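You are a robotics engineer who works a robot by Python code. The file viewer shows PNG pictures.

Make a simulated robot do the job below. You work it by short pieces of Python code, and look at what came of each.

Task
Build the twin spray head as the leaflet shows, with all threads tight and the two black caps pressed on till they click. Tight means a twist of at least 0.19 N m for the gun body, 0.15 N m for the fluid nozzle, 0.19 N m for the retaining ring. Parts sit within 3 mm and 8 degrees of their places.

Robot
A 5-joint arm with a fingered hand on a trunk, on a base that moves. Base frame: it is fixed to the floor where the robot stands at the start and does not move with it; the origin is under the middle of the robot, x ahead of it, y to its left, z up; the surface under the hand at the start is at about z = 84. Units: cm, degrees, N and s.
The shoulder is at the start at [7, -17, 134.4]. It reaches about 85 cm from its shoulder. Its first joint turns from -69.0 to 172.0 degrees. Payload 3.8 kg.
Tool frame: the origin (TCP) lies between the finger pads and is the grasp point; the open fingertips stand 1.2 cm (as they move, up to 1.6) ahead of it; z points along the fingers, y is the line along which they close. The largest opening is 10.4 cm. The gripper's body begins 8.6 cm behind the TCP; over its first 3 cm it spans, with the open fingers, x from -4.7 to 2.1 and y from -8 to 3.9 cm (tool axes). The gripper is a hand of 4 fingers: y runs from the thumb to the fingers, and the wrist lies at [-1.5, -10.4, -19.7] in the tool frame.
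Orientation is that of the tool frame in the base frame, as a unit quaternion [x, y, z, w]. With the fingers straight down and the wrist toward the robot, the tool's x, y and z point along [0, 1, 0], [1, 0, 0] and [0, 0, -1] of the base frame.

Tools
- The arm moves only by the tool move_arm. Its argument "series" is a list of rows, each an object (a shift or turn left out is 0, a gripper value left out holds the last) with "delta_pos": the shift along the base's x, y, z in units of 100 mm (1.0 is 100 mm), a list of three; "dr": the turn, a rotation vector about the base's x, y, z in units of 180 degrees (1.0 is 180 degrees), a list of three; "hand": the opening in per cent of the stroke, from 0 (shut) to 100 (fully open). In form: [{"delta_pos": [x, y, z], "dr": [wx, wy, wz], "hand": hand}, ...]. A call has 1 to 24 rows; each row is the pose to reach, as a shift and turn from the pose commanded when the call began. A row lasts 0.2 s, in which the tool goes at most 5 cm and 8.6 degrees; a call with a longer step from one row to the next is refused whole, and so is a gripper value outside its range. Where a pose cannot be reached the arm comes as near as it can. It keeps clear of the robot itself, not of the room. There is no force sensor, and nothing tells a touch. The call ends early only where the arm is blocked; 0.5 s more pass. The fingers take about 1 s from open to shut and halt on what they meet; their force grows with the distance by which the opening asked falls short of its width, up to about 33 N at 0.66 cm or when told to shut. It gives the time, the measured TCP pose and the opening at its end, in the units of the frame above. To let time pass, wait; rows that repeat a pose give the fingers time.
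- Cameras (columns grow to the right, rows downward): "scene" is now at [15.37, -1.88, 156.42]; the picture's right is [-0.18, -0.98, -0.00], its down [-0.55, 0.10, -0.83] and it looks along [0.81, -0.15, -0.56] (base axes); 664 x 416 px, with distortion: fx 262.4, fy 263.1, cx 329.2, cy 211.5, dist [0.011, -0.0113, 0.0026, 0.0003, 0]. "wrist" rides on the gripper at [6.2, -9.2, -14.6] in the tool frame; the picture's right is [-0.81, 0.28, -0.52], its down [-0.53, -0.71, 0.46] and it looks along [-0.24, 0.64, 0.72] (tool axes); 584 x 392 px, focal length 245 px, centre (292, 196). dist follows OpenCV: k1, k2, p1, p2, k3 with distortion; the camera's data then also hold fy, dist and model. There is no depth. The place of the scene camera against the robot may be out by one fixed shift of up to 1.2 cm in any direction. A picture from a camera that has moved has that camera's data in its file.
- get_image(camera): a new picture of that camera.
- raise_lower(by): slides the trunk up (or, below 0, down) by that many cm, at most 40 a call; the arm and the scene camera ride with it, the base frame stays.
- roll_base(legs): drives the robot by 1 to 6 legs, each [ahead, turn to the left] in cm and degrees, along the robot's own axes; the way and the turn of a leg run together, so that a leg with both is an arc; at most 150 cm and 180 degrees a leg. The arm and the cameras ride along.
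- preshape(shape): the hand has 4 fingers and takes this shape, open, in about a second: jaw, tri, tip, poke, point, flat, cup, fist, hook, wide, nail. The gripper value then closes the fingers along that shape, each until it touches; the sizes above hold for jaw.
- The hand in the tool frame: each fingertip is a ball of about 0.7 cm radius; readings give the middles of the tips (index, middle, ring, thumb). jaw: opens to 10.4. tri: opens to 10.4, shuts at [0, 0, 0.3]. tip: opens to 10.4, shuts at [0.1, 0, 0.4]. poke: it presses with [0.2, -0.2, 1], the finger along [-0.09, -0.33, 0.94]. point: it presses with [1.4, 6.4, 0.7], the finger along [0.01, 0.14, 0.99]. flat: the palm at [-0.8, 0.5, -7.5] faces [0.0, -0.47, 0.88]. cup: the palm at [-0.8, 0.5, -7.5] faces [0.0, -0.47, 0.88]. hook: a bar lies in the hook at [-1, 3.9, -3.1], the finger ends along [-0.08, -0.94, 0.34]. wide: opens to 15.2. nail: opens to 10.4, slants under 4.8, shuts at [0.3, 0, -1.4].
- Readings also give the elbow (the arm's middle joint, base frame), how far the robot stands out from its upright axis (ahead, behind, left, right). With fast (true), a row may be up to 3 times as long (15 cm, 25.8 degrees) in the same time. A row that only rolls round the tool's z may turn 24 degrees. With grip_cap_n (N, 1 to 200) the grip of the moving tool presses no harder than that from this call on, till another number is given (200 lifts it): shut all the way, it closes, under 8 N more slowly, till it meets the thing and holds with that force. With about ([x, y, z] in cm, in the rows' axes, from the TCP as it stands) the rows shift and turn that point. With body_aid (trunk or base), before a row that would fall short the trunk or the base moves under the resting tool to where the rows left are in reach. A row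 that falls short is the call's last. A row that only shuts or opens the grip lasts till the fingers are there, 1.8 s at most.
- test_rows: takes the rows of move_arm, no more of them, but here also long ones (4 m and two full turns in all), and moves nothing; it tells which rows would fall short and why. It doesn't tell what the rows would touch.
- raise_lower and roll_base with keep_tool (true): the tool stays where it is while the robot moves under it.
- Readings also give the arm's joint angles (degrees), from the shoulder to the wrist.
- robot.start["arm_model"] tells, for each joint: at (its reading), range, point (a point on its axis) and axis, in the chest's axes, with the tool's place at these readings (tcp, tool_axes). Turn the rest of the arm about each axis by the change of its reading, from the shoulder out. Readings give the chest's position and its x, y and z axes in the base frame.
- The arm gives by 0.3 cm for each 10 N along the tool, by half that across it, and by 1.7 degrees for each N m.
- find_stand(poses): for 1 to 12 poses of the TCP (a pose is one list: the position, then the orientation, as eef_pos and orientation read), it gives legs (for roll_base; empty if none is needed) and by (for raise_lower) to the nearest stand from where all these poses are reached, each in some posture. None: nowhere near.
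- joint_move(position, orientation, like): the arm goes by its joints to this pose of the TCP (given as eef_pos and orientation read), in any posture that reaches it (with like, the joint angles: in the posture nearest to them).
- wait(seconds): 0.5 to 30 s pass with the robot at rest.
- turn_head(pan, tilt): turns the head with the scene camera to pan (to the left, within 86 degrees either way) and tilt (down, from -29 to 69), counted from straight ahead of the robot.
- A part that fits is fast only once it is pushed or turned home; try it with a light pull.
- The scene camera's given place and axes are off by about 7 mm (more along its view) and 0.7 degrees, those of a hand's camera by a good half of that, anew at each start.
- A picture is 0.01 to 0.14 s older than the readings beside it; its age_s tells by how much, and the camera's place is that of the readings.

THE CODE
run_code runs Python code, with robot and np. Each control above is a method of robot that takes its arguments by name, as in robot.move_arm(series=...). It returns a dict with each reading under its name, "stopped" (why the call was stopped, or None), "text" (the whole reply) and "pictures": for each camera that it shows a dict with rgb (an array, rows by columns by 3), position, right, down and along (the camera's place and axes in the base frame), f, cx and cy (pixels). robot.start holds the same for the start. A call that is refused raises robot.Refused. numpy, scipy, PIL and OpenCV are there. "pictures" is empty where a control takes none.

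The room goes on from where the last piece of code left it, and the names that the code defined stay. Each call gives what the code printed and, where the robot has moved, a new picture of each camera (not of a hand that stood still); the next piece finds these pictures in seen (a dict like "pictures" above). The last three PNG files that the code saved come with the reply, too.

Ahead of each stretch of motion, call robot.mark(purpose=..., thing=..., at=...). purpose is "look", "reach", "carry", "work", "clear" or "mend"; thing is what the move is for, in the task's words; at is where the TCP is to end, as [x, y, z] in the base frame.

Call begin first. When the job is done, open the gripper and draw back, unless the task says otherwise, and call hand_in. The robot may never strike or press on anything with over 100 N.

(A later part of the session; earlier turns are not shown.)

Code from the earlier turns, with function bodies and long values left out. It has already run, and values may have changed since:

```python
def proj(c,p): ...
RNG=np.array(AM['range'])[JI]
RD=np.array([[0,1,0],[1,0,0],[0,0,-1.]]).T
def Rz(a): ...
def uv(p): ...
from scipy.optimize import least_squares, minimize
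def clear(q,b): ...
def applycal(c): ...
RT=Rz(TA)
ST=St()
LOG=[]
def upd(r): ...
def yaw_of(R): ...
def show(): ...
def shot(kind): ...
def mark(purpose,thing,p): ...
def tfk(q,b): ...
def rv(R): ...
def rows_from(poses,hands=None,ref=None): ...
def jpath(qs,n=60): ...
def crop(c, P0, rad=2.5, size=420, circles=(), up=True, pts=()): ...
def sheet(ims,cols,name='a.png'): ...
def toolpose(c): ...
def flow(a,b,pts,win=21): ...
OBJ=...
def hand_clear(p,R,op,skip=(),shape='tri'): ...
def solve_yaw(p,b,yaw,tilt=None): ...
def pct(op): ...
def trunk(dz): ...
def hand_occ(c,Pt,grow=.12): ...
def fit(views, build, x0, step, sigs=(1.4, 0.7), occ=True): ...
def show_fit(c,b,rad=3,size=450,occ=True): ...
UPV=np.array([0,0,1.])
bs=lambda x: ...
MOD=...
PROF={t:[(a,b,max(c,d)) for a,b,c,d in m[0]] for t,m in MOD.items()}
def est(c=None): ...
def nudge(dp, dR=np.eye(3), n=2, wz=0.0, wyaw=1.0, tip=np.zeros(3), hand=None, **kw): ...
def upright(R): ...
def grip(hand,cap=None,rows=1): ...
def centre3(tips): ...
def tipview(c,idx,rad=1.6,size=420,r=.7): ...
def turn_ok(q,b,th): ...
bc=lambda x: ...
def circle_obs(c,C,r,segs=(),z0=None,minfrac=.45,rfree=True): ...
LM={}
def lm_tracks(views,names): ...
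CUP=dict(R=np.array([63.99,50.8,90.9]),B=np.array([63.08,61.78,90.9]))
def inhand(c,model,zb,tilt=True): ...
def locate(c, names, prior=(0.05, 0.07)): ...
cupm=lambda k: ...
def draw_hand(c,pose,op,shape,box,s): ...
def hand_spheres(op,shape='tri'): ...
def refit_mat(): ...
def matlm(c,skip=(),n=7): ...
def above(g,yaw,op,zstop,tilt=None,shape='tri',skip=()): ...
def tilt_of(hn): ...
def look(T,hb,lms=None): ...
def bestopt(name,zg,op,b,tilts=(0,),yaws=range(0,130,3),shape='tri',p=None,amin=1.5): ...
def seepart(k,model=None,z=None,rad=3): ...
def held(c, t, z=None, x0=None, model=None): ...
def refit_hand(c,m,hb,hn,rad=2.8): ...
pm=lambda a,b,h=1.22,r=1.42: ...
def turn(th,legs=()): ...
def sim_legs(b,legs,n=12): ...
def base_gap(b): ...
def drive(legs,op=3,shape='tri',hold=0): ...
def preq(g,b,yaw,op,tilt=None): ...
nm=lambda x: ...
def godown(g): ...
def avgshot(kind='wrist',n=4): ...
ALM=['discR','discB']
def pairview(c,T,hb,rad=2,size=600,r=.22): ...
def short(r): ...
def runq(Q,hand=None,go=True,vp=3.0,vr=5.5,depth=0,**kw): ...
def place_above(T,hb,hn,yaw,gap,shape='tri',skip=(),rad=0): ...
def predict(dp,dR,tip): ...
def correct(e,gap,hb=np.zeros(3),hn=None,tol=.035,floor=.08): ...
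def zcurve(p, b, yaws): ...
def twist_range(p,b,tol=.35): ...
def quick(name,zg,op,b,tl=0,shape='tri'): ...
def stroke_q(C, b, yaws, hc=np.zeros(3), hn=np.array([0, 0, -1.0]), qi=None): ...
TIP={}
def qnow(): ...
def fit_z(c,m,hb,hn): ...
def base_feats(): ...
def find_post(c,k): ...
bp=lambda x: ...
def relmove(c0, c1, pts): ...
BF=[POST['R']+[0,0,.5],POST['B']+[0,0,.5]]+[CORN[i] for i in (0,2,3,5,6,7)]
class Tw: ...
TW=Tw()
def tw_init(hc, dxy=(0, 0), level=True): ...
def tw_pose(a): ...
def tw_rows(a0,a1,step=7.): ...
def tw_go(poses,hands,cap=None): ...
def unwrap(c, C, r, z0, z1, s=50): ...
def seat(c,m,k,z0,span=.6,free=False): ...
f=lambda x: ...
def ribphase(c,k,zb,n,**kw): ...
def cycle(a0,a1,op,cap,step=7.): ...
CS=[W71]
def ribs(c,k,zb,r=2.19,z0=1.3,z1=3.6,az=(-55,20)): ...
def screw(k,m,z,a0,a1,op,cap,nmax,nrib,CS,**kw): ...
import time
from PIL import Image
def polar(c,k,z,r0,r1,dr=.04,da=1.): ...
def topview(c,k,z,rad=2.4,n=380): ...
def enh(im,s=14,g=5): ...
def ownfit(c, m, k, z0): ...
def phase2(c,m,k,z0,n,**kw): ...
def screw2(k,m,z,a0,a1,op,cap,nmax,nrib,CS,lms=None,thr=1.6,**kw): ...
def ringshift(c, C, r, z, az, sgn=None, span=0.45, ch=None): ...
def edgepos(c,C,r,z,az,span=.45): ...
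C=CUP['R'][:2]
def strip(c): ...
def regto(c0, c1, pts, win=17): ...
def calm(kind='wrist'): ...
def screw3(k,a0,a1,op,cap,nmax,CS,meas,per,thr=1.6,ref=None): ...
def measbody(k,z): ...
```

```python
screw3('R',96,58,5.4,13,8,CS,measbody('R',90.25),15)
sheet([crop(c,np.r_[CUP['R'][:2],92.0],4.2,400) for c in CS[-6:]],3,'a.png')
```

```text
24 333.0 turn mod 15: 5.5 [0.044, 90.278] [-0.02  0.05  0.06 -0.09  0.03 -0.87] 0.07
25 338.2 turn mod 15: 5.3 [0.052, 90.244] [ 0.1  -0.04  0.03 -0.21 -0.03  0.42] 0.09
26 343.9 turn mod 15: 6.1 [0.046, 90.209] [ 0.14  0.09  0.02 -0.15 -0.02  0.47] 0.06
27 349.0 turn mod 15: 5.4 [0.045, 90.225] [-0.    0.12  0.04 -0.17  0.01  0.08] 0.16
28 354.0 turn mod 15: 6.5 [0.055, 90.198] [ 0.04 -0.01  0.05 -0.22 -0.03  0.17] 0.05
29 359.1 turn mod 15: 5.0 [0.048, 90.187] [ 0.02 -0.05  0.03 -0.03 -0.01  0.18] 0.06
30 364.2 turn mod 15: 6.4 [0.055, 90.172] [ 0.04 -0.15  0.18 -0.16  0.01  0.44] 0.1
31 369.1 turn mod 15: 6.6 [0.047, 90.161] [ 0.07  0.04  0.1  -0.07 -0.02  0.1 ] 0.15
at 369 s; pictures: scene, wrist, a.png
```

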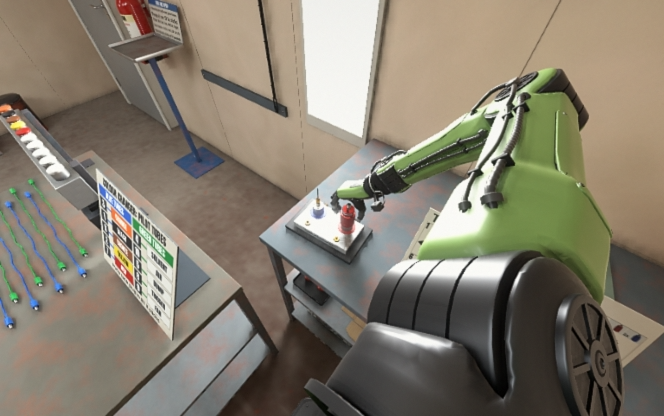

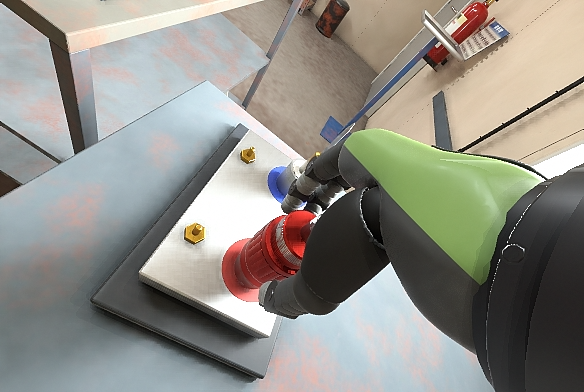

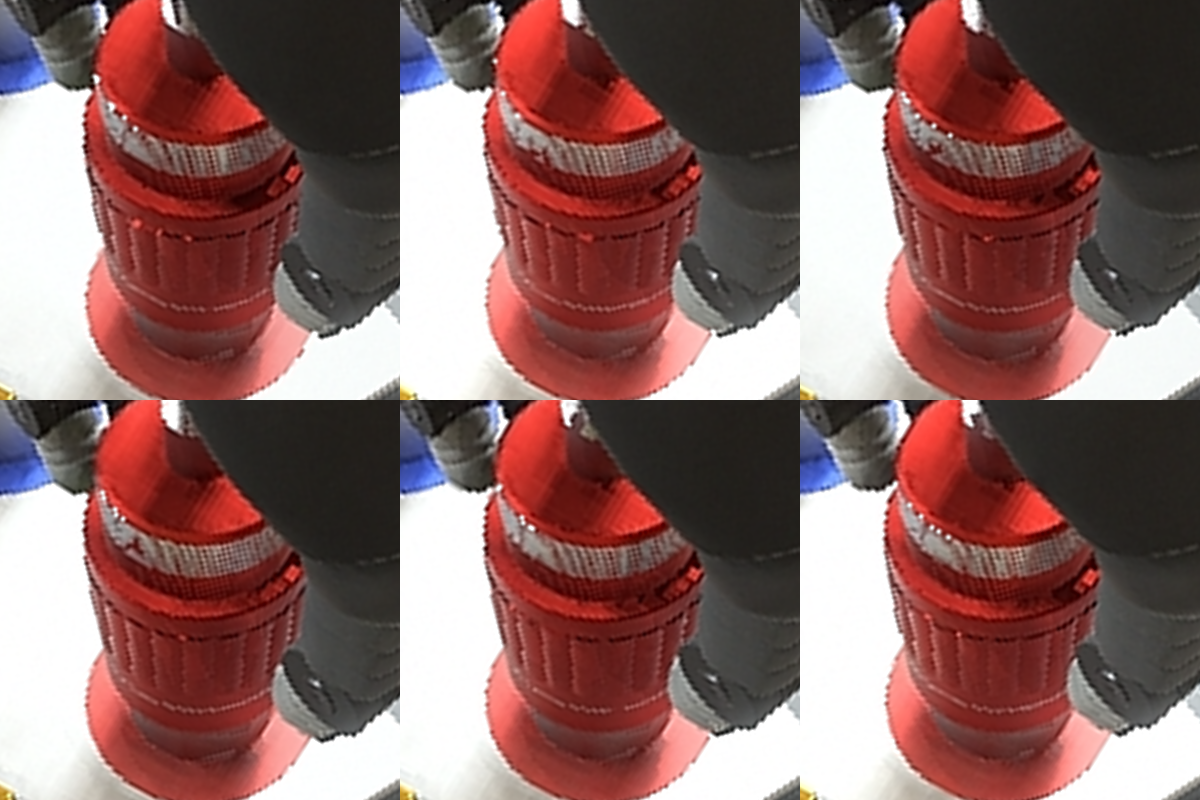

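```python
print(LO if 'LO' in globals() else [ (j['range']) for j in robot.start['arm_model']['joints']] if isinstance(robot.start['arm_model'],dict) and 'joints' in robot.start['arm_model'] else '')
def lean(Cc,hc,a,b,q0,wx=1.,wy=1.,wz=3.):
    R0_=Rz(a)@RD
    def f(q):
        p,R=tfk(q,b);e=np.degrees(rv(R0_.T@R));d=p+R@hc-Cc;return np.r_[d[:2]*100,d[2]*wz,e[2]*10,e[0]*wx,e[1]*wy]
    o=least_squares(f,q0);p,R=tfk(o.x,b);return o.x,np.degrees(rv(R0_.T@R))[:2],(p+R@hc-Cc)[2]
for rng in (range(80,135,6),range(74,0,-6)):
    q=TW.q
    for a in rng:
        q,t,dz=lean(TW.C,TW.hc,a,TW.b,q,2,1,10);print(a,q.round(),t.round(1),round(dz,2),'clear %.1f'%clear(q,TW.b).min())
```

```text
80 [-54.  93.  97. -13. 101.] [ 0.1 -0.5] -0.29 clear 4.6
86 [-53.  93.  94.  -5.  96.] [0.2 0.7] -0.21 clear 4.5
92 [-53.  93.  92.  -0.  91.] [0.  0.3] -0.04 clear 4.6
98 [-53.  93.  90.   4.  85.] [-0.1 -1.2] 0.12 clear 4.8
104 [-53.  93.  90.   7.  80.] [-0.2 -3.1] 0.27 clear 5.1
110 [-53.  93.  89.   9.  74.] [-0.1 -5.3] 0.4 clear 5.3
116 [-53.  94.  88.  12.  68.] [ 0.1 -7.5] 0.53 clear 5.1
122 [-53.  94.  88.  14.  62.] [ 0.5 -9.7] 0.65 clear 4.4
128 [-54.  95.  87.  16.  57.] [  1.1 -11.9] 0.77 clear 3.9
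134 [-54.  95.  87.  19.  51.] [  1.9 -13.9] 0.9 clear 3.5
74 [-55.  94.  99. -19. 107.] [-0.1 -1. ] -0.2 clear 5.0
68 [-56.  96. 101. -24. 114.] [-0.2 -0.5] -0.1 clear 5.4
62 [-59. 100. 102. -29. 123.] [-0.3 -0.1] -0.06 clear 6.0
56 [-62. 103. 103. -33. 132.] [-0.7  0.6] -0.1 clear 6.5
50 [-64. 105. 104. -37. 140.] [-1.3  2.4] -0.15 clear 6.8
44 [-65. 106. 105. -40. 148.] [-1.9  4.9] -0.2 clear 6.8
38 [-67. 107. 106. -42. 156.] [-2.1  8. ] -0.22 clear 6.8
32 [-68. 108. 106. -44. 164.] [-2.1 11.3] -0.23 clear 6.7
26 [-70. 110. 107. -47. 173.] [-1.9 14.8] -0.23 clear 6.7
20 [-71. 111. 107. -49. 182.] [-1.3 18.5] -0.22 clear 6.7
14 [-73. 112. 108. -52. 191.] [-0.4 22.3] -0.21 clear 6.6
8 [-75. 114. 108. -54. 200.] [ 0.9 26.3] -0.2 clear 6.6
2 [-77. 116. 109. -56. 209.] [ 2.7 30.3] -0.18 clear 6.5
at 369 s; pictures: none, as the robot has not moved
```

```python
print(RNG)
def lean(Cc,hc,a,b,q0,wx=1.,wy=1.,wz=3.):
    R0_=Rz(a)@RD
    def f(q):
        p,R=tfk(q,b);e=np.degrees(rv(R0_.T@R));d=p+R@hc-Cc;return np.r_[d[:2]*100,d[2]*wz,e[2]*10,e[0]*wx,e[1]*wy]
    o=least_squares(f,np.clip(q0,RNG[:,0]+1.6,RNG[:,1]-1.6),bounds=(RNG[:,0]+1.5,RNG[:,1]-1.5));p,R=tfk(o.x,b);return o.x,np.degrees(rv(R0_.T@R))[:2],(p+R@hc-Cc)[2]
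print(TW.C,TW.hc,TW.b)
for wz in (10,20):
  for db in (0,.2):
    out=[];b=TW.b+[0,0,0,db]
    for a in range(110,40,-6):
        q,t,dz=lean(TW.C,TW.hc,a,b,TW.q,2,1,wz);out.append((a,*t,dz,q[4]))
    print(wz,db);print(np.array(out).T.round(1))
```

```text
[[ -66.  170.]
 [ -23.  147.]
 [   2.  144.]
 [-115.  115.]
 [-172.  172.]]
[63.99 50.84 93.7 ] [0.   0.07 0.4 ] [ 12.8   13.48  89.71 137.87]
10 0
[[110.  104.   98.   92.   86.   80.   74.   68.   62.   56.   50.   44. ]
 [ -0.1  -0.2  -0.1   0.    0.2   0.1  -0.1  -0.2  -0.3  -0.7  -1.3  -1.7]
 [ -5.3  -3.1  -1.2   0.3   0.7  -0.5  -1.   -0.5  -0.1   0.6   2.4   5.5]
 [  0.4   0.3   0.1  -0.   -0.2  -0.3  -0.2  -0.1  -0.1  -0.1  -0.2  -0.1]
 [ 74.   79.7  85.4  90.9  96.1 100.8 106.6 113.9 122.6 131.6 140.1 147.4]]
10 0.2
[[110.  104.   98.   92.   86.   80.   74.   68.   62.   56.   50.   44. ]
 [ -0.2  -0.3  -0.3  -0.1   0.    0.1  -0.    0.1   0.2  -0.3  -1.   -1.2]
 [ -6.1  -4.   -2.1  -0.6   0.1  -0.1  -0.2   0.2  -0.    0.3   2.1   5.8]
 [  0.5   0.4   0.2   0.1  -0.   -0.1  -0.    0.    0.   -0.   -0.1  -0. ]
 [ 73.1  78.8  84.6  90.2  95.5 100.8 106.9 114.4 123.6 132.9 141.2 147.6]]
20 0
[[110.  104.   98.   92.   86.   80.   74.   68.   62.   56.   50.   44. ]
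 [ -0.5  -0.4  -0.2   0.1   0.5  -0.1  -0.5  -0.5  -0.5  -0.9  -1.6  -2.1]
 [ -7.2  -4.5  -1.9   0.5   2.6  -3.7  -2.6  -1.1  -0.2   0.7   2.5   5.2]
 [  0.2   0.1   0.1  -0.   -0.1  -0.2  -0.1  -0.   -0.   -0.   -0.   -0.1]
 [ 71.7  78.2  84.7  91.2  97.4  99.7 106.  113.6 122.2 131.1 139.3 147.3]]
20 0.2
[[110.  104.   98.   92.   86.   80.   74.   68.   62.   56.   50.   44. ]
 [ -0.9  -0.9  -0.6  -0.3   0.1   0.2  -0.1   0.2   0.3  -0.4  -1.2  -1.3]
 [ -8.5  -5.8  -3.3  -1.1   0.4  -0.6  -0.5   0.3  -0.    0.4   2.2   5.7]
 [  0.2   0.2   0.1   0.1  -0.   -0.1  -0.    0.    0.   -0.   -0.   -0. ]
 [ 69.9  76.5  83.1  89.5  95.8 100.8 106.8 114.5 123.9 132.6 140.7 147.6]]
at 369 s; pictures: none, as the robot has not moved
```

```python
print([(c.get('age_s'),round(c['dp'][5],1)) for c in CS[1:]])
def tw_pose(a):
    q,t,dz=lean(TW.C,TW.hc,a,TW.b,TW.q,2,1,13);return tfk(q,TW.b),q
def tw_rows(a0,a1,step=7.):
    n=int(np.ceil(abs(a1-a0)/step));return [tw_pose(a)[0] for a in np.linspace(a0,a1,n+1)[1:]]
def tw_go(poses,hands,cap=None,yaw=None):
    kw={} if cap is None else dict(grip_cap_n=cap)
    upd(robot.move_arm(series=rows_from(poses,hands,TW.cur),**kw));TW.cur=poses[-1];TW.yaw=yaw_of(poses[-1][1]) if yaw is None else yaw
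    if ST.r['stopped'] or short(ST.r): print('PROBLEM',ST.r['stopped'],short(ST.r));return False
    return True
def cycle(a0,a1,op,cap,step=7.1,test=False,back=True):
    F=[TW.cur]*2+tw_rows(TW.yaw,a1,step);F+=[F[-1]];H=[0]*len(F)
    Bk=[F[-1]]+(tw_rows(a1,a0,7.1) if back else [])
    if test: return len(F+Bk),robot.test_rows(series=rows_from(F+Bk,H+[pct(op)]*len(Bk),TW.cur))['text'].split('\n')[0]
    return tw_go(F+Bk,H+[pct(op)]*len(Bk),cap,a0 if back else a1)
print(cycle(108,45,5.6,13,test=True))
for a in (108,96,70,45):
    (p,R),q=tw_pose(a);print(a,hand_clear(p,R,5.6,['cupR']),round(clear(q,TW.b).min(),1))
```

```text
[(0.125, np.float64(-0.1)), (0.139, np.float64(-1.0)), (0.135, np.float64(0.5)), (0.116, np.float64(0.4)), (0.129, np.float64(0.1)), (0.126, np.float64(0.0)), (0.124, np.float64(0.1)), (0.138, np.float64(-1.2)), (0.12, np.float64(0.2)), (0.134, np.float64(0.2)), (0.131, np.float64(-0.1)), (0.129, np.float64(-0.0)), (0.126, np.float64(-0.0)), (0.124, np.float64(-0.0)), (0.138, np.float64(-1.2)), (0.136, np.float64(-0.1)), (0.116, np.float64(0.4)), (0.131, np.float64(-0.7)), (0.128, np.float64(0.0)), (0.126, np.float64(0.0)), (0.122, np.float64(0.4)), (0.137, np.float64(0.2)), (0.116, np.float64(0.4)), (0.13, np.float64(-0.9)), (0.127, np.float64(0.4)), (0.122, np.float64(0.5)), (0.119, np.float64(0.1)), (0.117, np.float64(0.2)), (0.131, np.float64(0.2)), (0.112, np.float64(0.4)), (0.11, np.float64(0.1))]
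(21, 'every row is in reach')
108 (np.float64(4.704221436456395), 'cupB') 5.0
96 (np.float64(4.714633727552896), 'cupB') 4.7
70 (np.float64(5.3860201297697134), 'cupB') 5.3
45 (np.float64(6.455648900319031), 'cupB') 6.8
at 369 s; pictures: scene, wrist
```

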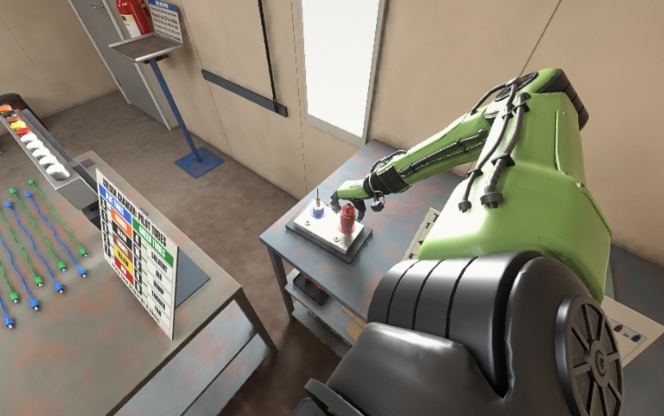

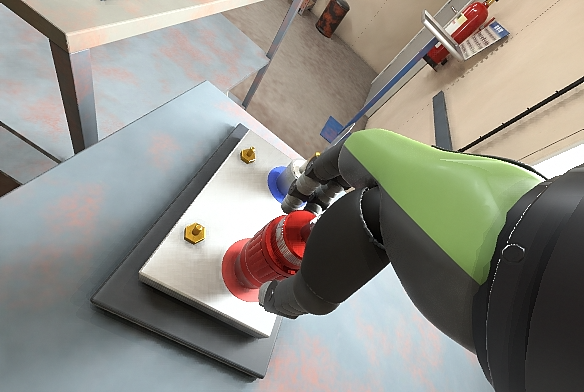

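```python
print(cycle(111,44,5.6,13,test=True))
assert cycle(111,44,5.6,13)
c=shot('wrist');print(locate(c,ALM,(.06,.3)));CS2=[c];print(measbody('R',90.15)(c),ST.r['time_s'])
screw3('R',111,44,5.6,13,2,CS2,measbody('R',90.1),15)
sheet([crop(c,np.r_[CUP['R'][:2],92.0],4.2,400) for c in CS2[-6:]],3,'a.png')
```

```text
(22, 'every row is in reach')
(['discR'], array([ 0.02,  0.02,  0.02,  0.32, -0.31, -0.01]), array([ 0.03, -0.01]))
(np.float64(8.1), np.float64(0.043), np.float64(90.07809045749019)) 375.6
1 382.6 turn mod 15: 5.4 [0.051, 90.046] [ 0.05 -0.07 -0.03  0.18 -0.13  0.02] 0.15
2 389.2 turn mod 15: 5.2 [0.05, 89.987] [-0.17  0.01 -0.02  0.04  0.07 -0.92] 0.12
at 389 s; pictures: scene, wrist, a.png
```

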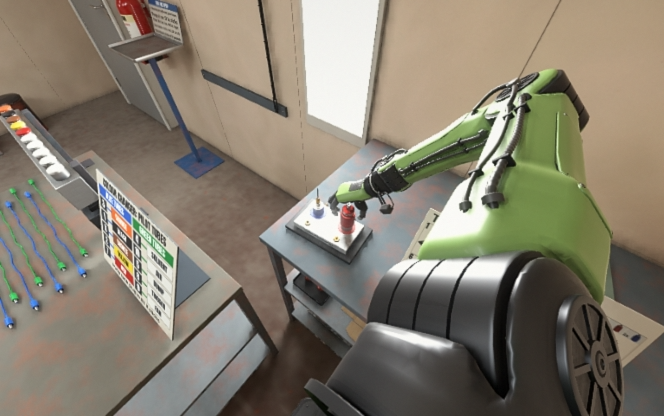

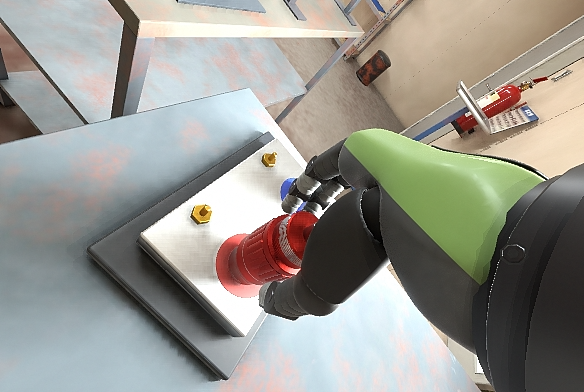

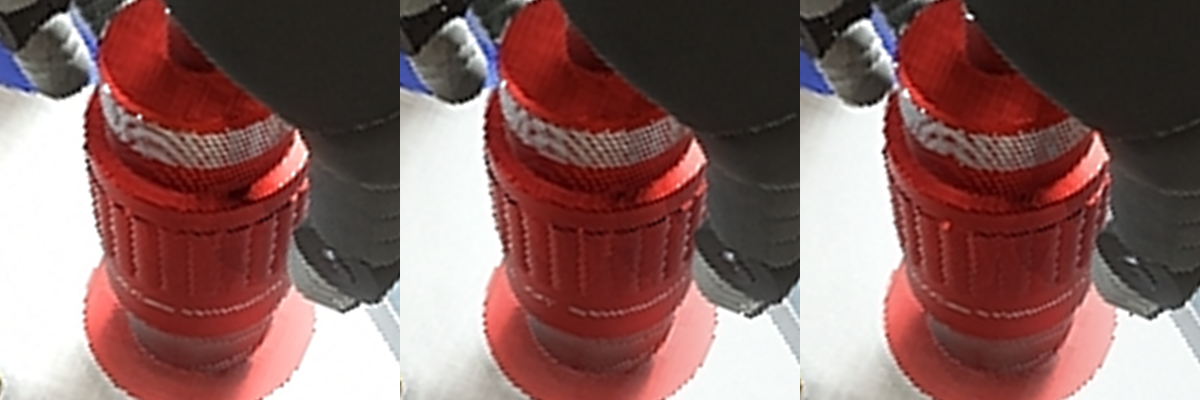

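```python
screw3('R',111,44,5.6,13,5,CS2,measbody('R',89.95),15)
sheet([crop(c,np.r_[CUP['R'][:2],92.0],4.2,400) for c in CS2[-6:]],3,'a.png')
```

```text
3 395.8 turn mod 15: 5.1 [0.042, 89.976] [-0.17  0.03 -0.01  0.13  0.1  -1.05] 0.12
4 402.7 turn mod 15: -5.9 [0.047, 89.96] [-0.03  0.03 -0.05  0.26  0.11 -0.4 ] 0.06
5 409.6 turn mod 15: 3.4 [0.042, 89.955] [ 0.01 -0.   -0.07  0.1  -0.03 -0.05] 0.08
6 416.8 turn mod 15: 0.1 [0.043, 89.973] [ 0.01 -0.11 -0.01  0.03 -0.11  0.11] 0.2
at 417 s; pictures: scene, wrist, a.png
```

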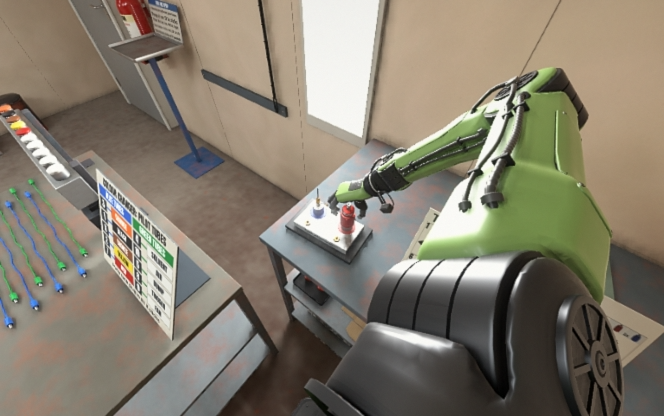

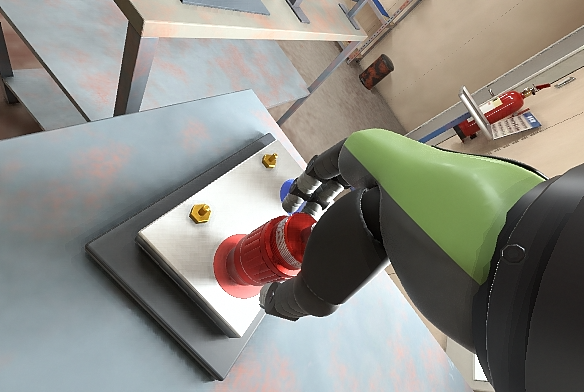

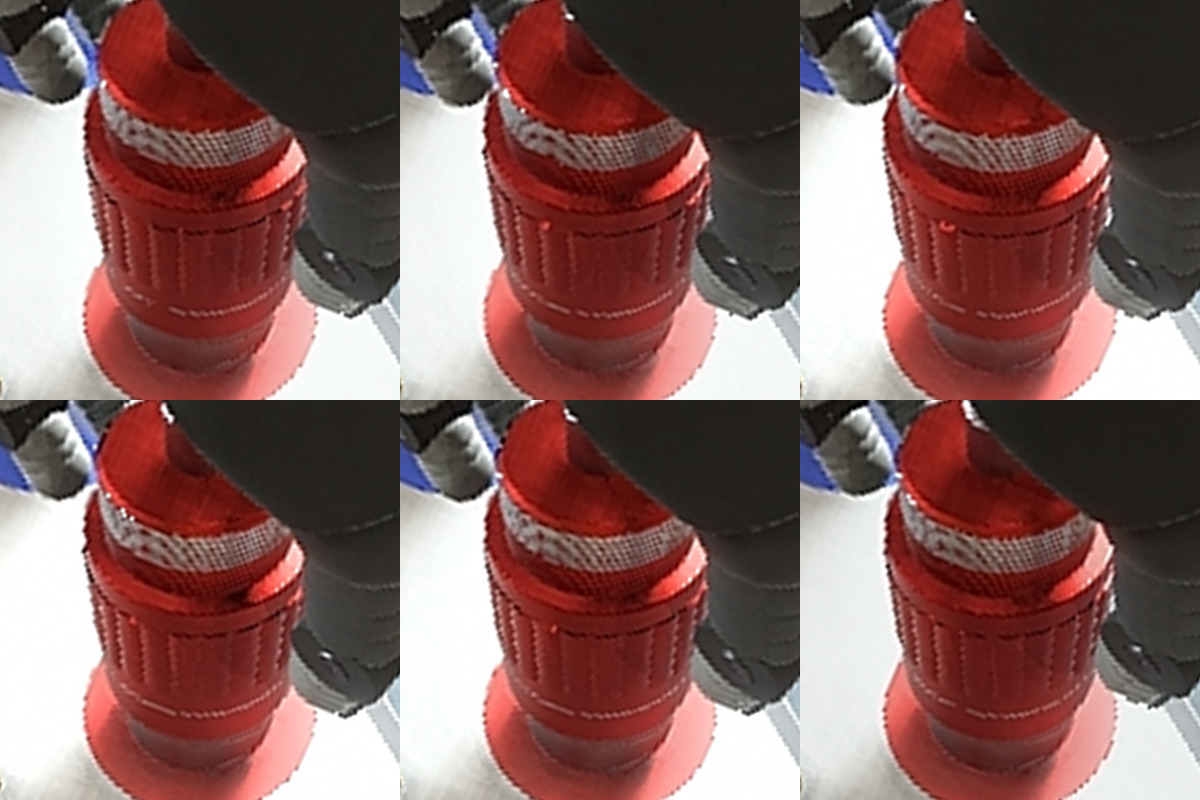

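```python
def torque_stroke(a1,op,cap,step=6.):
    F=[TW.cur]*2+tw_rows(TW.yaw,a1,step);F+=[F[-1]]
    assert tw_go(F,[0]*len(F),cap,a1)
    c0=shot('wrist');R0_,p0_,q0_,o0=ST.R.copy(),ST.p.copy(),ST.q.copy(),ST.op
    grip(pct(op));c1=shot('wrist')
    d=np.degrees(rv(R0_@ST.R.T));print('held op',o0,'give deg',d.round(2),'-> Nm %.2f'%(d[2]/1.7),'shift',(p0_-ST.p).round(2),'dq',(q0_-ST.q).round(2))
    return c0,c1
c0,c1=torque_stroke(84,5.8,18)
locate(c1,ALM);print(measbody('R',89.95)(c1),measbody('R',89.95)(CS2[-1]))
locate(c0,ALM);print(regto(c1,c0,BF),c1['dp'].round(2),c0.get('age_s'),c1.get('age_s'))
print(np.degrees(rv(toolpose(c0)[1]@toolpose(c1)[1].T)).round(2))
sheet([crop(c,np.r_[CUP['R'][:2],92.0],4.2,400) for c in (CS2[-1],c0,c1)],3,'a.png')
```

```text
held op 3.54 give deg [ 0.03 -0.23  0.22] -> Nm 0.13 shift [0.54 0.06 0.23] dq [-0.1  0.6 -0.6  0.4  0.1]
(np.float64(9.6), np.float64(0.049), np.float64(90.01953969638981)) (np.float64(9.8), np.float64(0.043), np.float64(89.9728476285385))
(array([ 0.07,  0.05,  0.03,  0.05, -0.04,  0.06]), 7, np.float64(0.10653712103989262)) [-0.01  0.14 -0.02  0.01  0.02  0.03] 0.134 0.129
[ 0.   -0.51  0.22]
at 421 s; pictures: scene, wrist, a.png
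```

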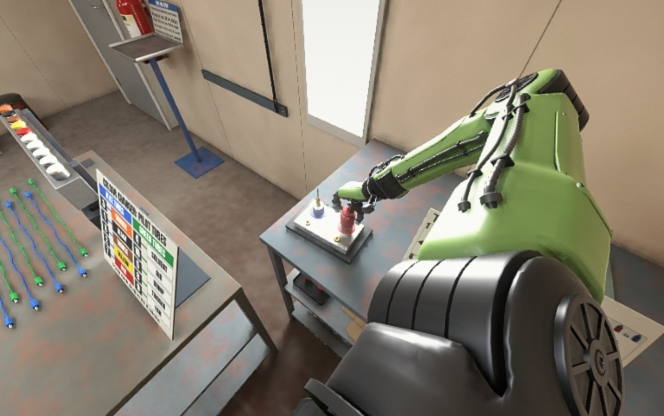

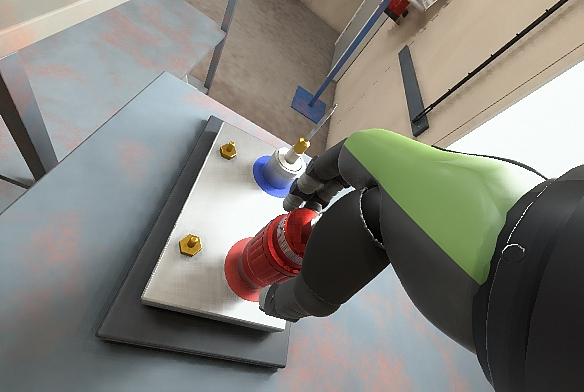

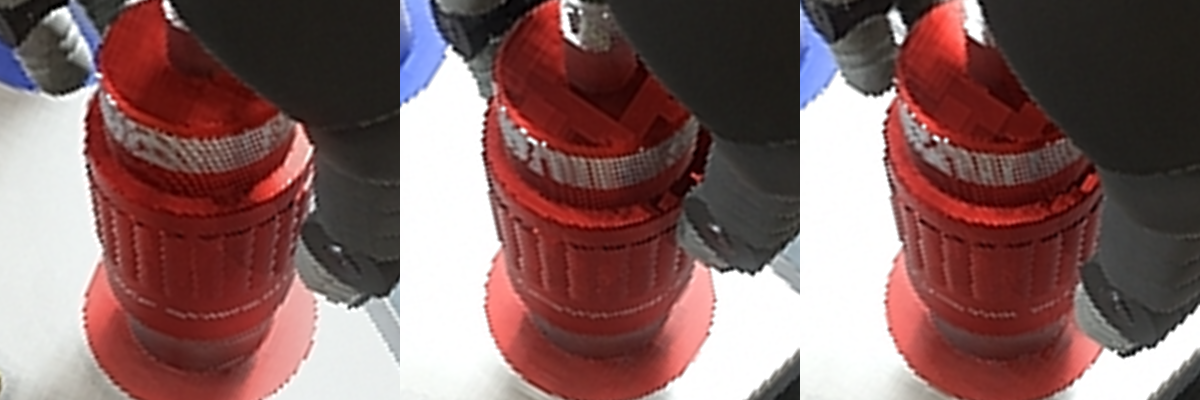

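```python
def tipinfo(r,k='R'):
    T=np.array([uv(t) for t in r['fingertips']]);d=T[:,:2]-CUP[k][:2];return np.c_[np.hypot(*d.T),np.degrees(np.arctan2(d[:,1],d[:,0])),T[:,2]].round(2)
print(LOG[-2]['fingertips'],LOG[-2]['eef_pos'])
for r in LOG[-2:]: 
    print(r['opening'],uv(r['eef_pos']));
    try: print(tipinfo(r))
    except Exception as e: print(e)
print([(round(r['time_s']),r['opening']) for r in LOG if 170<r['time_s']<216])
Image.fromarray(np.hstack([c0['rgb'][130:360,150:420],c1['rgb'][130:360,150:420]])).resize((1620,690),Image.BICUBIC).save('c1.png')
```

```text
[[0.84, 2.44, 0.49], [-0.89, 2.25, 0.26], [-2.5, -0.41, -6.62], [-0.54, -2.46, 0.23]] [78.83, 22.64, 93.81]
3.54 [64.42 50.77 93.81]
[[  80.24 -143.06    0.49]
 [  81.96 -143.24    0.26]
 [  84.22 -141.76   -6.62]
 [  82.94 -140.03    0.23]]
5.83 [63.88 50.71 93.58]
[[  79.99 -143.92    0.43]
 [  81.65 -144.26    0.43]
 [  84.31 -141.58   -5.71]
 [  82.89 -139.02    0.35]]
[(171, 0.16), (172, 0.29), (172, 0.41), (173, 0.41), (174, 0.38), (175, 0.5), (176, 0.39), (177, 2.35), (179, 2.38), (182, 2.38), (184, 5.57), (186, 5.57), (187, 5.57), (189, 3.76), (192, 3.67), (195, 3.67), (197, 3.72), (199, 3.67), (200, 3.61), (201, 3.55), (202, 3.55), (203, 3.53), (204, 3.57), (204, 3.56), (205, 3.56), (206, 3.59), (207, 3.67), (208, 3.71), (211, 5.46), (216, 5.46)]
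at 421 s; pictures: c1.png
```

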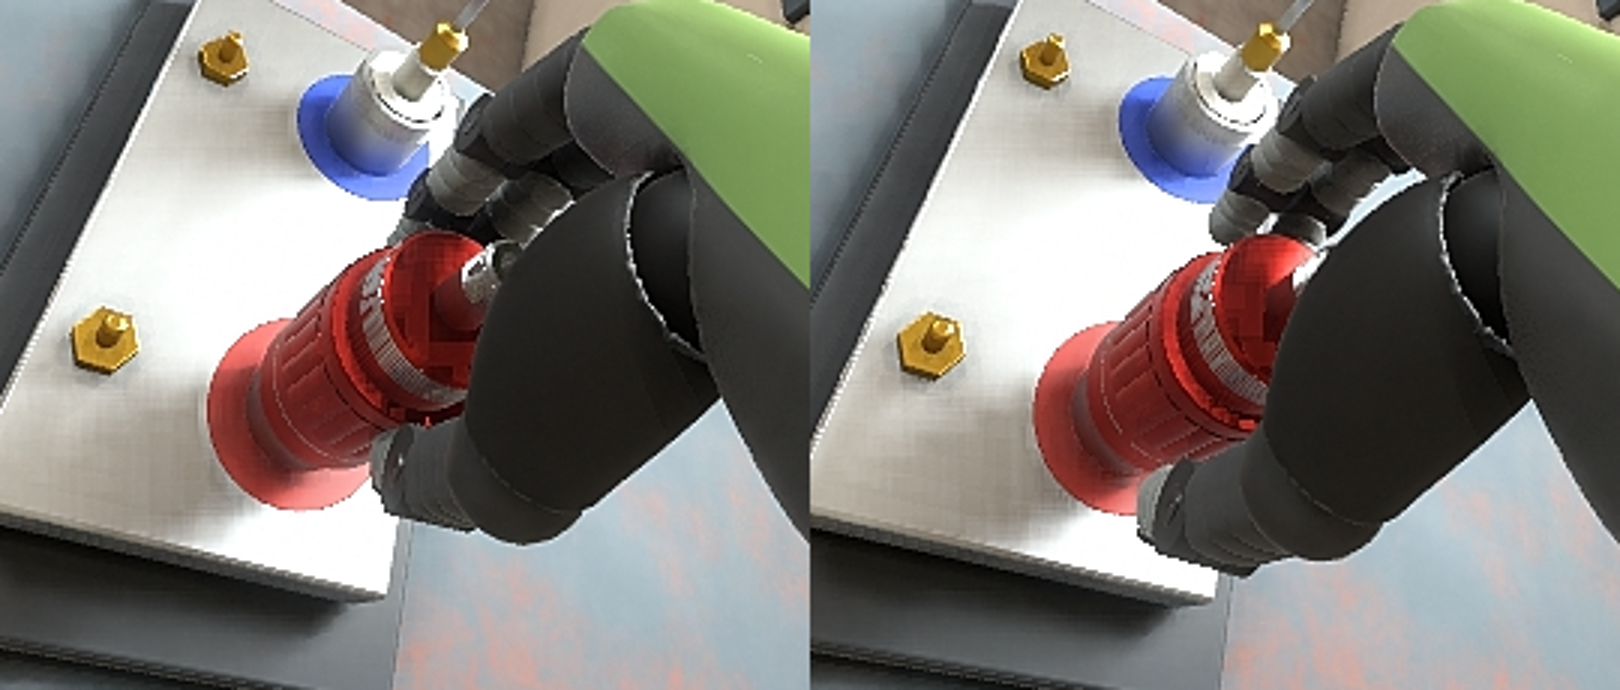

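```python
c2,c3=torque_stroke(58,5.8,26)
print(LOG[-2]['fingertips'])
print(locate(c3,ALM),measbody('R',89.95)(c3))
locate(c2,ALM);print(np.degrees(rv(toolpose(c2)[1]@toolpose(c3)[1].T)).round(2))
sheet([crop(c,np.r_[CUP['R'][:2],92.0],4.2,400) for c in (c1,c2,c3)],3,'a.png')
```

```text
held op 3.08 give deg [0.13 0.1  1.02] -> Nm 0.60 shift [ 0.03  0.23 -0.1 ] dq [ 0.7 -0.8  0.   0.7 -1.6]
[[0.99, 2.34, 0.41], [-0.84, 2.59, 0.34], [-2.47, -0.4, -6.53], [-0.63, -2.55, 0.21]]
(['discR', 'discB'], array([ 0.02,  0.06,  0.  ,  0.02, -0.01,  0.03]), array([ 0.07, -0.1 , -0.1 ,  0.04])) (np.float64(10.2), np.float64(0.041), np.float64(89.99449865515157))
[-0.18  0.17  0.93]
at 425 s; pictures: scene, wrist, a.png
```

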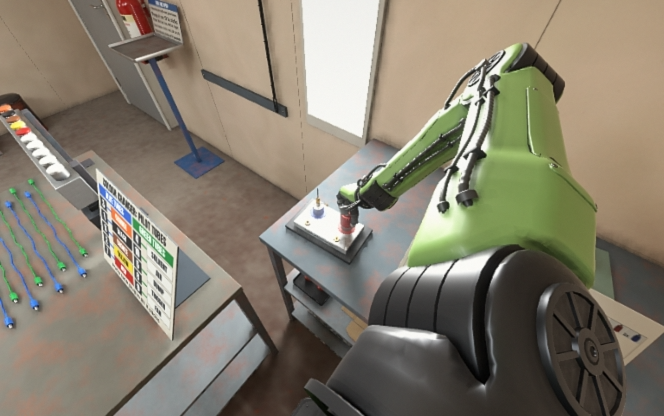

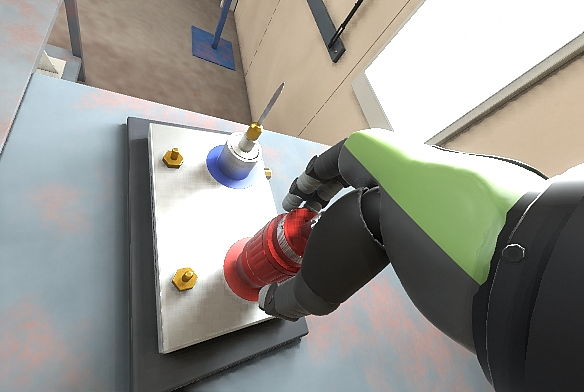

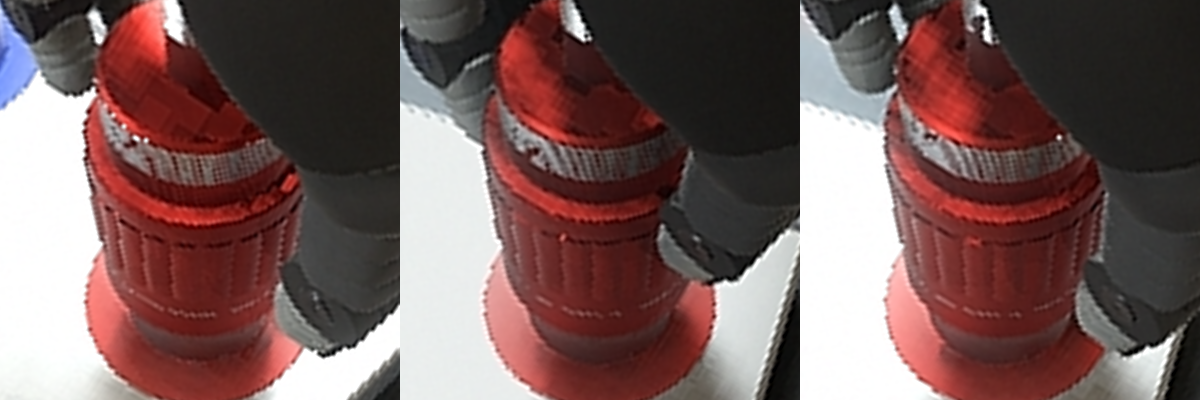

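```python
print(PROF['cupN'],PROF['body'])
ZBODY=89.83
PROF['cupBody']=[(0,2.3,1.8),(2.3,7.0,2.19),(7.0,8.73,1.77),(8.73,10.8,.59),(10.8,11.4,.2)]
OBJ['cupR']=('cupBody',*OBJ['cupR'][1:])
mark('clear','red gun body',ST.p+[0,0,148.3-ST.b[3]])
trunk(148.3-ST.b[3]);show()
for h in (50,55,60,65,70): bestopt('bodyB',88.95,5.6,(*ST.b[:2],h))
```

```text
[(0, 3.38, 1.8), (3.38, 6.7, 0.75), (6.7, 11.4, 0.55)] [(0, 4.7, 2.19), (4.7, 6.42, 1.77), (6.42, 8.5, 0.59)]
t 427.0 p [ 63.83  50.75 104.22] yaw 58.1 z-axis [-0.17  0.7 ] q [-60.2 100.5 103.6 -32.1 127.3] b [ 13.09  13.71  89.72 148.2 ] op 5.98 stop None
bodyB [13.09 13.71 50.  ] tilt 0 yaws 18 105 best yaw 57 z 127.4 arm 4.2 hand 2.7 nozA [-53.  99.  73.  21.  94.]
bodyB [13.09 13.71 55.  ] tilt 0 yaws 15 111 best yaw 54 z 130.9 arm 4.1 hand 2.6 nozA [-53.  91.  70.  19.  92.]
bodyB [13.09 13.71 60.  ] tilt 0 yaws 15 114 best yaw 54 z 133.7 arm 4.0 hand 2.6 nozA [-53.  84.  65.  22.  89.]
bodyB [13.09 13.71 65.  ] tilt 0 yaws 12 111 best yaw 57 z 135.6 arm 4.1 hand 2.7 nozA [-52.  77.  58.  27.  84.]
bodyB [13.09 13.71 70.  ] tilt 0 yaws 9 108 best yaw 60 z 137.1 arm 4.1 hand 2.9 nozA [-51.  72.  49.  34.  80.]
at 427 s; pictures: scene, wrist
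```

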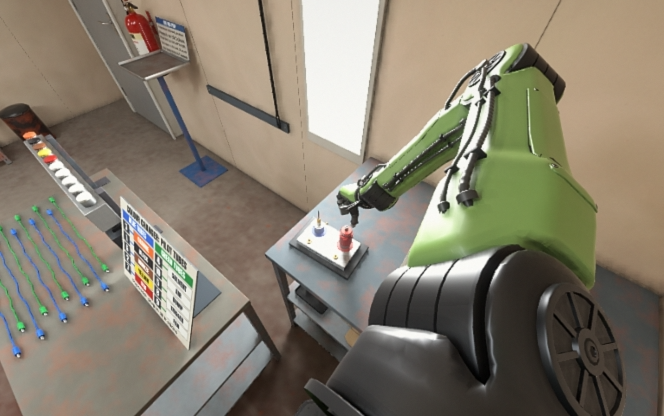

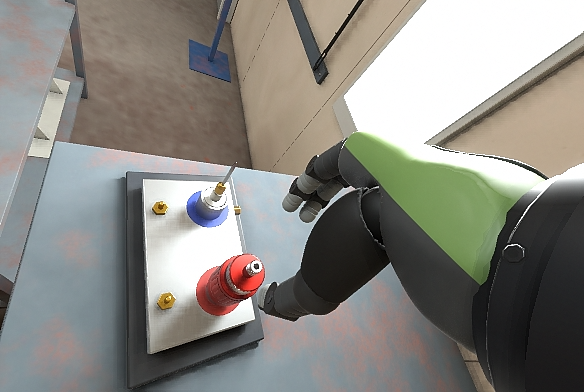

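```python
c=avgshot('wrist');print(locate(c,ALM));PV=[c,c3,c1]
Image.fromarray(c['rgb'][140:380,110:300]).resize((950,1200),Image.BICUBIC).save('c1.png')
print(TIP)
for b in [(13.1,13.7,55),(13.1,13.7,60),(13.1,24.3,50),(13.1,24.3,55)]:
    for yaw in (54,60,70,80):
        s,R=solve_yaw(np.array([*OBJ['bodyB'][1:3],88.95]),b,yaw)
        if s:
            z,q=max(s,key=lambda a:a[0]);legs=[[0,b[2]-ST.b[2]]] if b[1]<20 else [[10.6,0],[0,b[2]-ST.b[2]]]
            Bs=sim_legs(ST.b,legs);bb=Bs[-1]
            print(b,yaw,round(z,1),q.round(),'now-posture %.1f'%min(clear(ST.q,x).min() for x in Bs),'path %.1f'%min(clear(x,bb).min() for x in jpath([ST.q,q])),'hand %.1f'%hand_clear(np.array([*OBJ['bodyB'][1:3],88.95]),R,5.6,['bodyB'])[0])
```

```text
(['discR', 'discB'], array([ 0.02,  0.04, -0.  ,  0.03, -0.02,  0.01]), array([-0.03, -0.13,  0.03,  0.07]))
{'R': array([63.69, 50.7 , 98.86]), 'B': array([63.  , 61.64, 98.86])}
(13.1, 13.7, 55) 54 130.9 [-53.  91.  70.  19.  92.] now-posture 2.3 path 4.7 hand 2.6
(13.1, 13.7, 55) 60 130.1 [-53.  92.  67.  26.  88.] now-posture 2.3 path 4.7 hand 2.9
(13.1, 13.7, 55) 70 128.3 [-53.  94.  63.  36.  82.] now-posture 2.3 path 4.7 hand 3.3
(13.1, 13.7, 55) 80 126.2 [-54.  96.  59.  46.  76.] now-posture 2.3 path 4.7 hand 3.6
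(13.1, 13.7, 60) 54 133.7 [-53.  84.  65.  22.  89.] now-posture 2.3 path 4.5 hand 2.6
(13.1, 13.7, 60) 60 132.8 [-53.  85.  62.  28.  85.] now-posture 2.3 path 4.5 hand 2.9
(13.1, 13.7, 60) 70 130.9 [-54.  87.  58.  38.  79.] now-posture 2.3 path 4.5 hand 3.3
(13.1, 13.7, 60) 80 128.7 [-55.  90.  54.  48.  73.] now-posture 2.3 path 4.6 hand 3.6
(13.1, 24.3, 50) 54 129.6 [-53.  90.  60.  33.  86.] now-posture 4.5 path 4.6 hand 2.6
(13.1, 24.3, 50) 60 128.4 [-53.  91.  57.  39.  83.] now-posture 4.5 path 4.6 hand 2.9
(13.1, 24.3, 50) 70 126.0 [-54.  93.  52.  50.  77.] now-posture 4.5 path 4.6 hand 3.3
(13.1, 24.3, 50) 80 123.0 [-55.  96.  47.  61.  72.] now-posture 4.5 path 4.6 hand 3.6
(13.1, 24.3, 55) 54 132.0 [-53.  83.  54.  35.  84.] now-posture 4.6 path 4.6 hand 2.6
(13.1, 24.3, 55) 60 130.7 [-53.  84.  52.  41.  80.] now-posture 4.6 path 4.6 hand 2.9
(13.1, 24.3, 55) 70 128.2 [-54.  87.  47.  52.  75.] now-posture 4.6 path 4.6 hand 3.3
(13.1, 24.3, 55) 80 125.2 [-56.  90.  42.  63.  69.] now-posture 4.6 path 4.6 hand 3.6
at 427 s; pictures: c1.png
```

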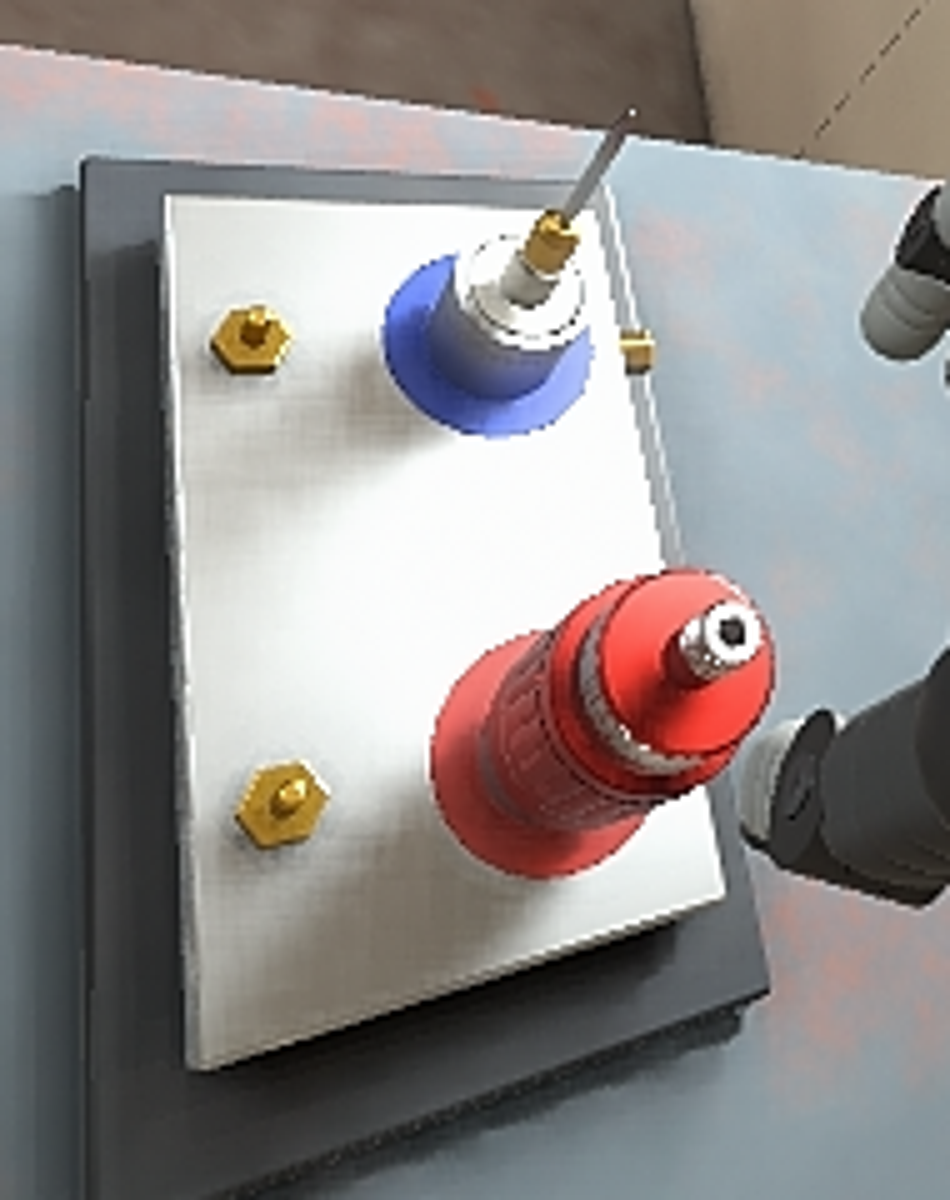

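```python
s=avgshot('scene',6)
sheet([crop(c,np.r_[CUP['R'][:2],98.2],1.5,500),crop(c,np.r_[CUP['B'][:2],98.2],1.5,500),crop(s,np.r_[CUP['R'][:2],96.2],6,500),crop(s,np.r_[CUP['B'][:2],96.2],6,500)],2,'a.png')
m=MOD['body'];f=lambda x:([(0,4.7,2.19,2.19),(4.7,6.42,1.77,1.77),(6.42,8.5,.59,.59)],[(8.5,.28)],np.array(x),UPV)
x,sc=fit([c],f,[*CUP['R'][:2],89.83],.05);print(x,sc);print(seat(c,m,'R',89.83))
sheet([show_fit(c,f(x),4.5,800)],1,'c1.png')
```

```text
[63.84 50.71 90.23] 1.4387346306288498
(np.float64(89.767), np.float64(1.38))
at 427 s; pictures: a.png, c1.png
```

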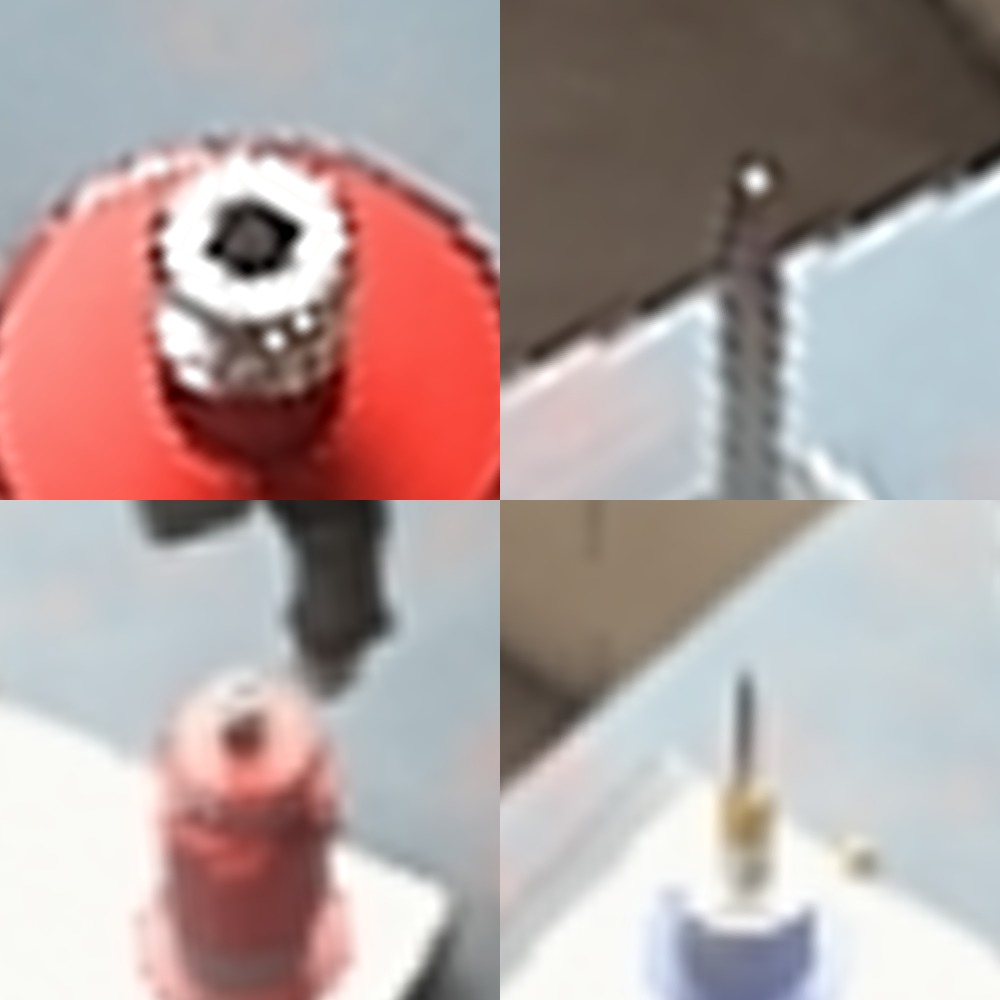

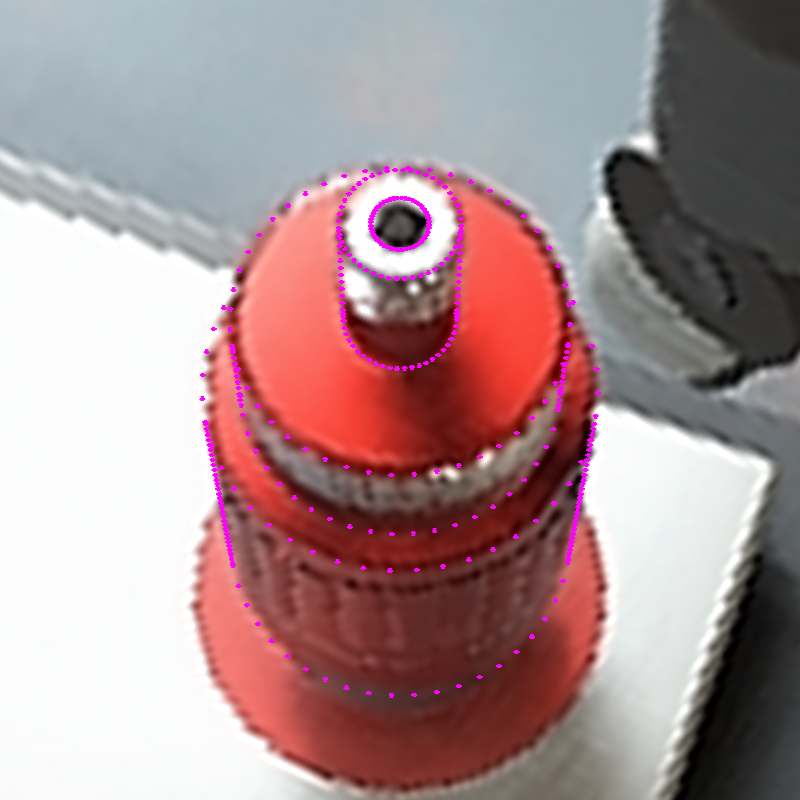

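```python
g=np.array([*OBJ['bodyB'][1:3],88.95]);mark('reach','blue gun body',g)
drive([[10.5,0],[0,53-ST.b[2]]],op=5.8)
above(g,62,5.7,95.6,skip=['bodyB'])
c,x=seepart('bodyB',rad=5)
```

```text
drive: arm 4.5 base 0.9 hand 4.5 [ 13.14  24.21  53.   148.2 ]
   landed [ 13.    24.15  53.17 148.23] None
trunk 129.4 [-53.59  87.2   52.8   42.52  80.11] arm clear 3.0 hand (np.float64(3.0289403599163016), 'peg0')
t 434.4 p [84.19  7.29 95.7 ] yaw 61.9 z-axis [-0.11  0.12] q [-53.6  87.3  53.1  42.2  80.3] b [ 12.94  24.16  53.22 136.21] op 5.92 stop None
3 [ 0.02 -0.02 -0.05 -0.02 -0.    0.02] tcp [84.32  7.28 95.7 ] bodyB [84.26  7.09] map [84.27  7.11] score 1.41
at 434 s; pictures: scene, wrist, c1.png
```

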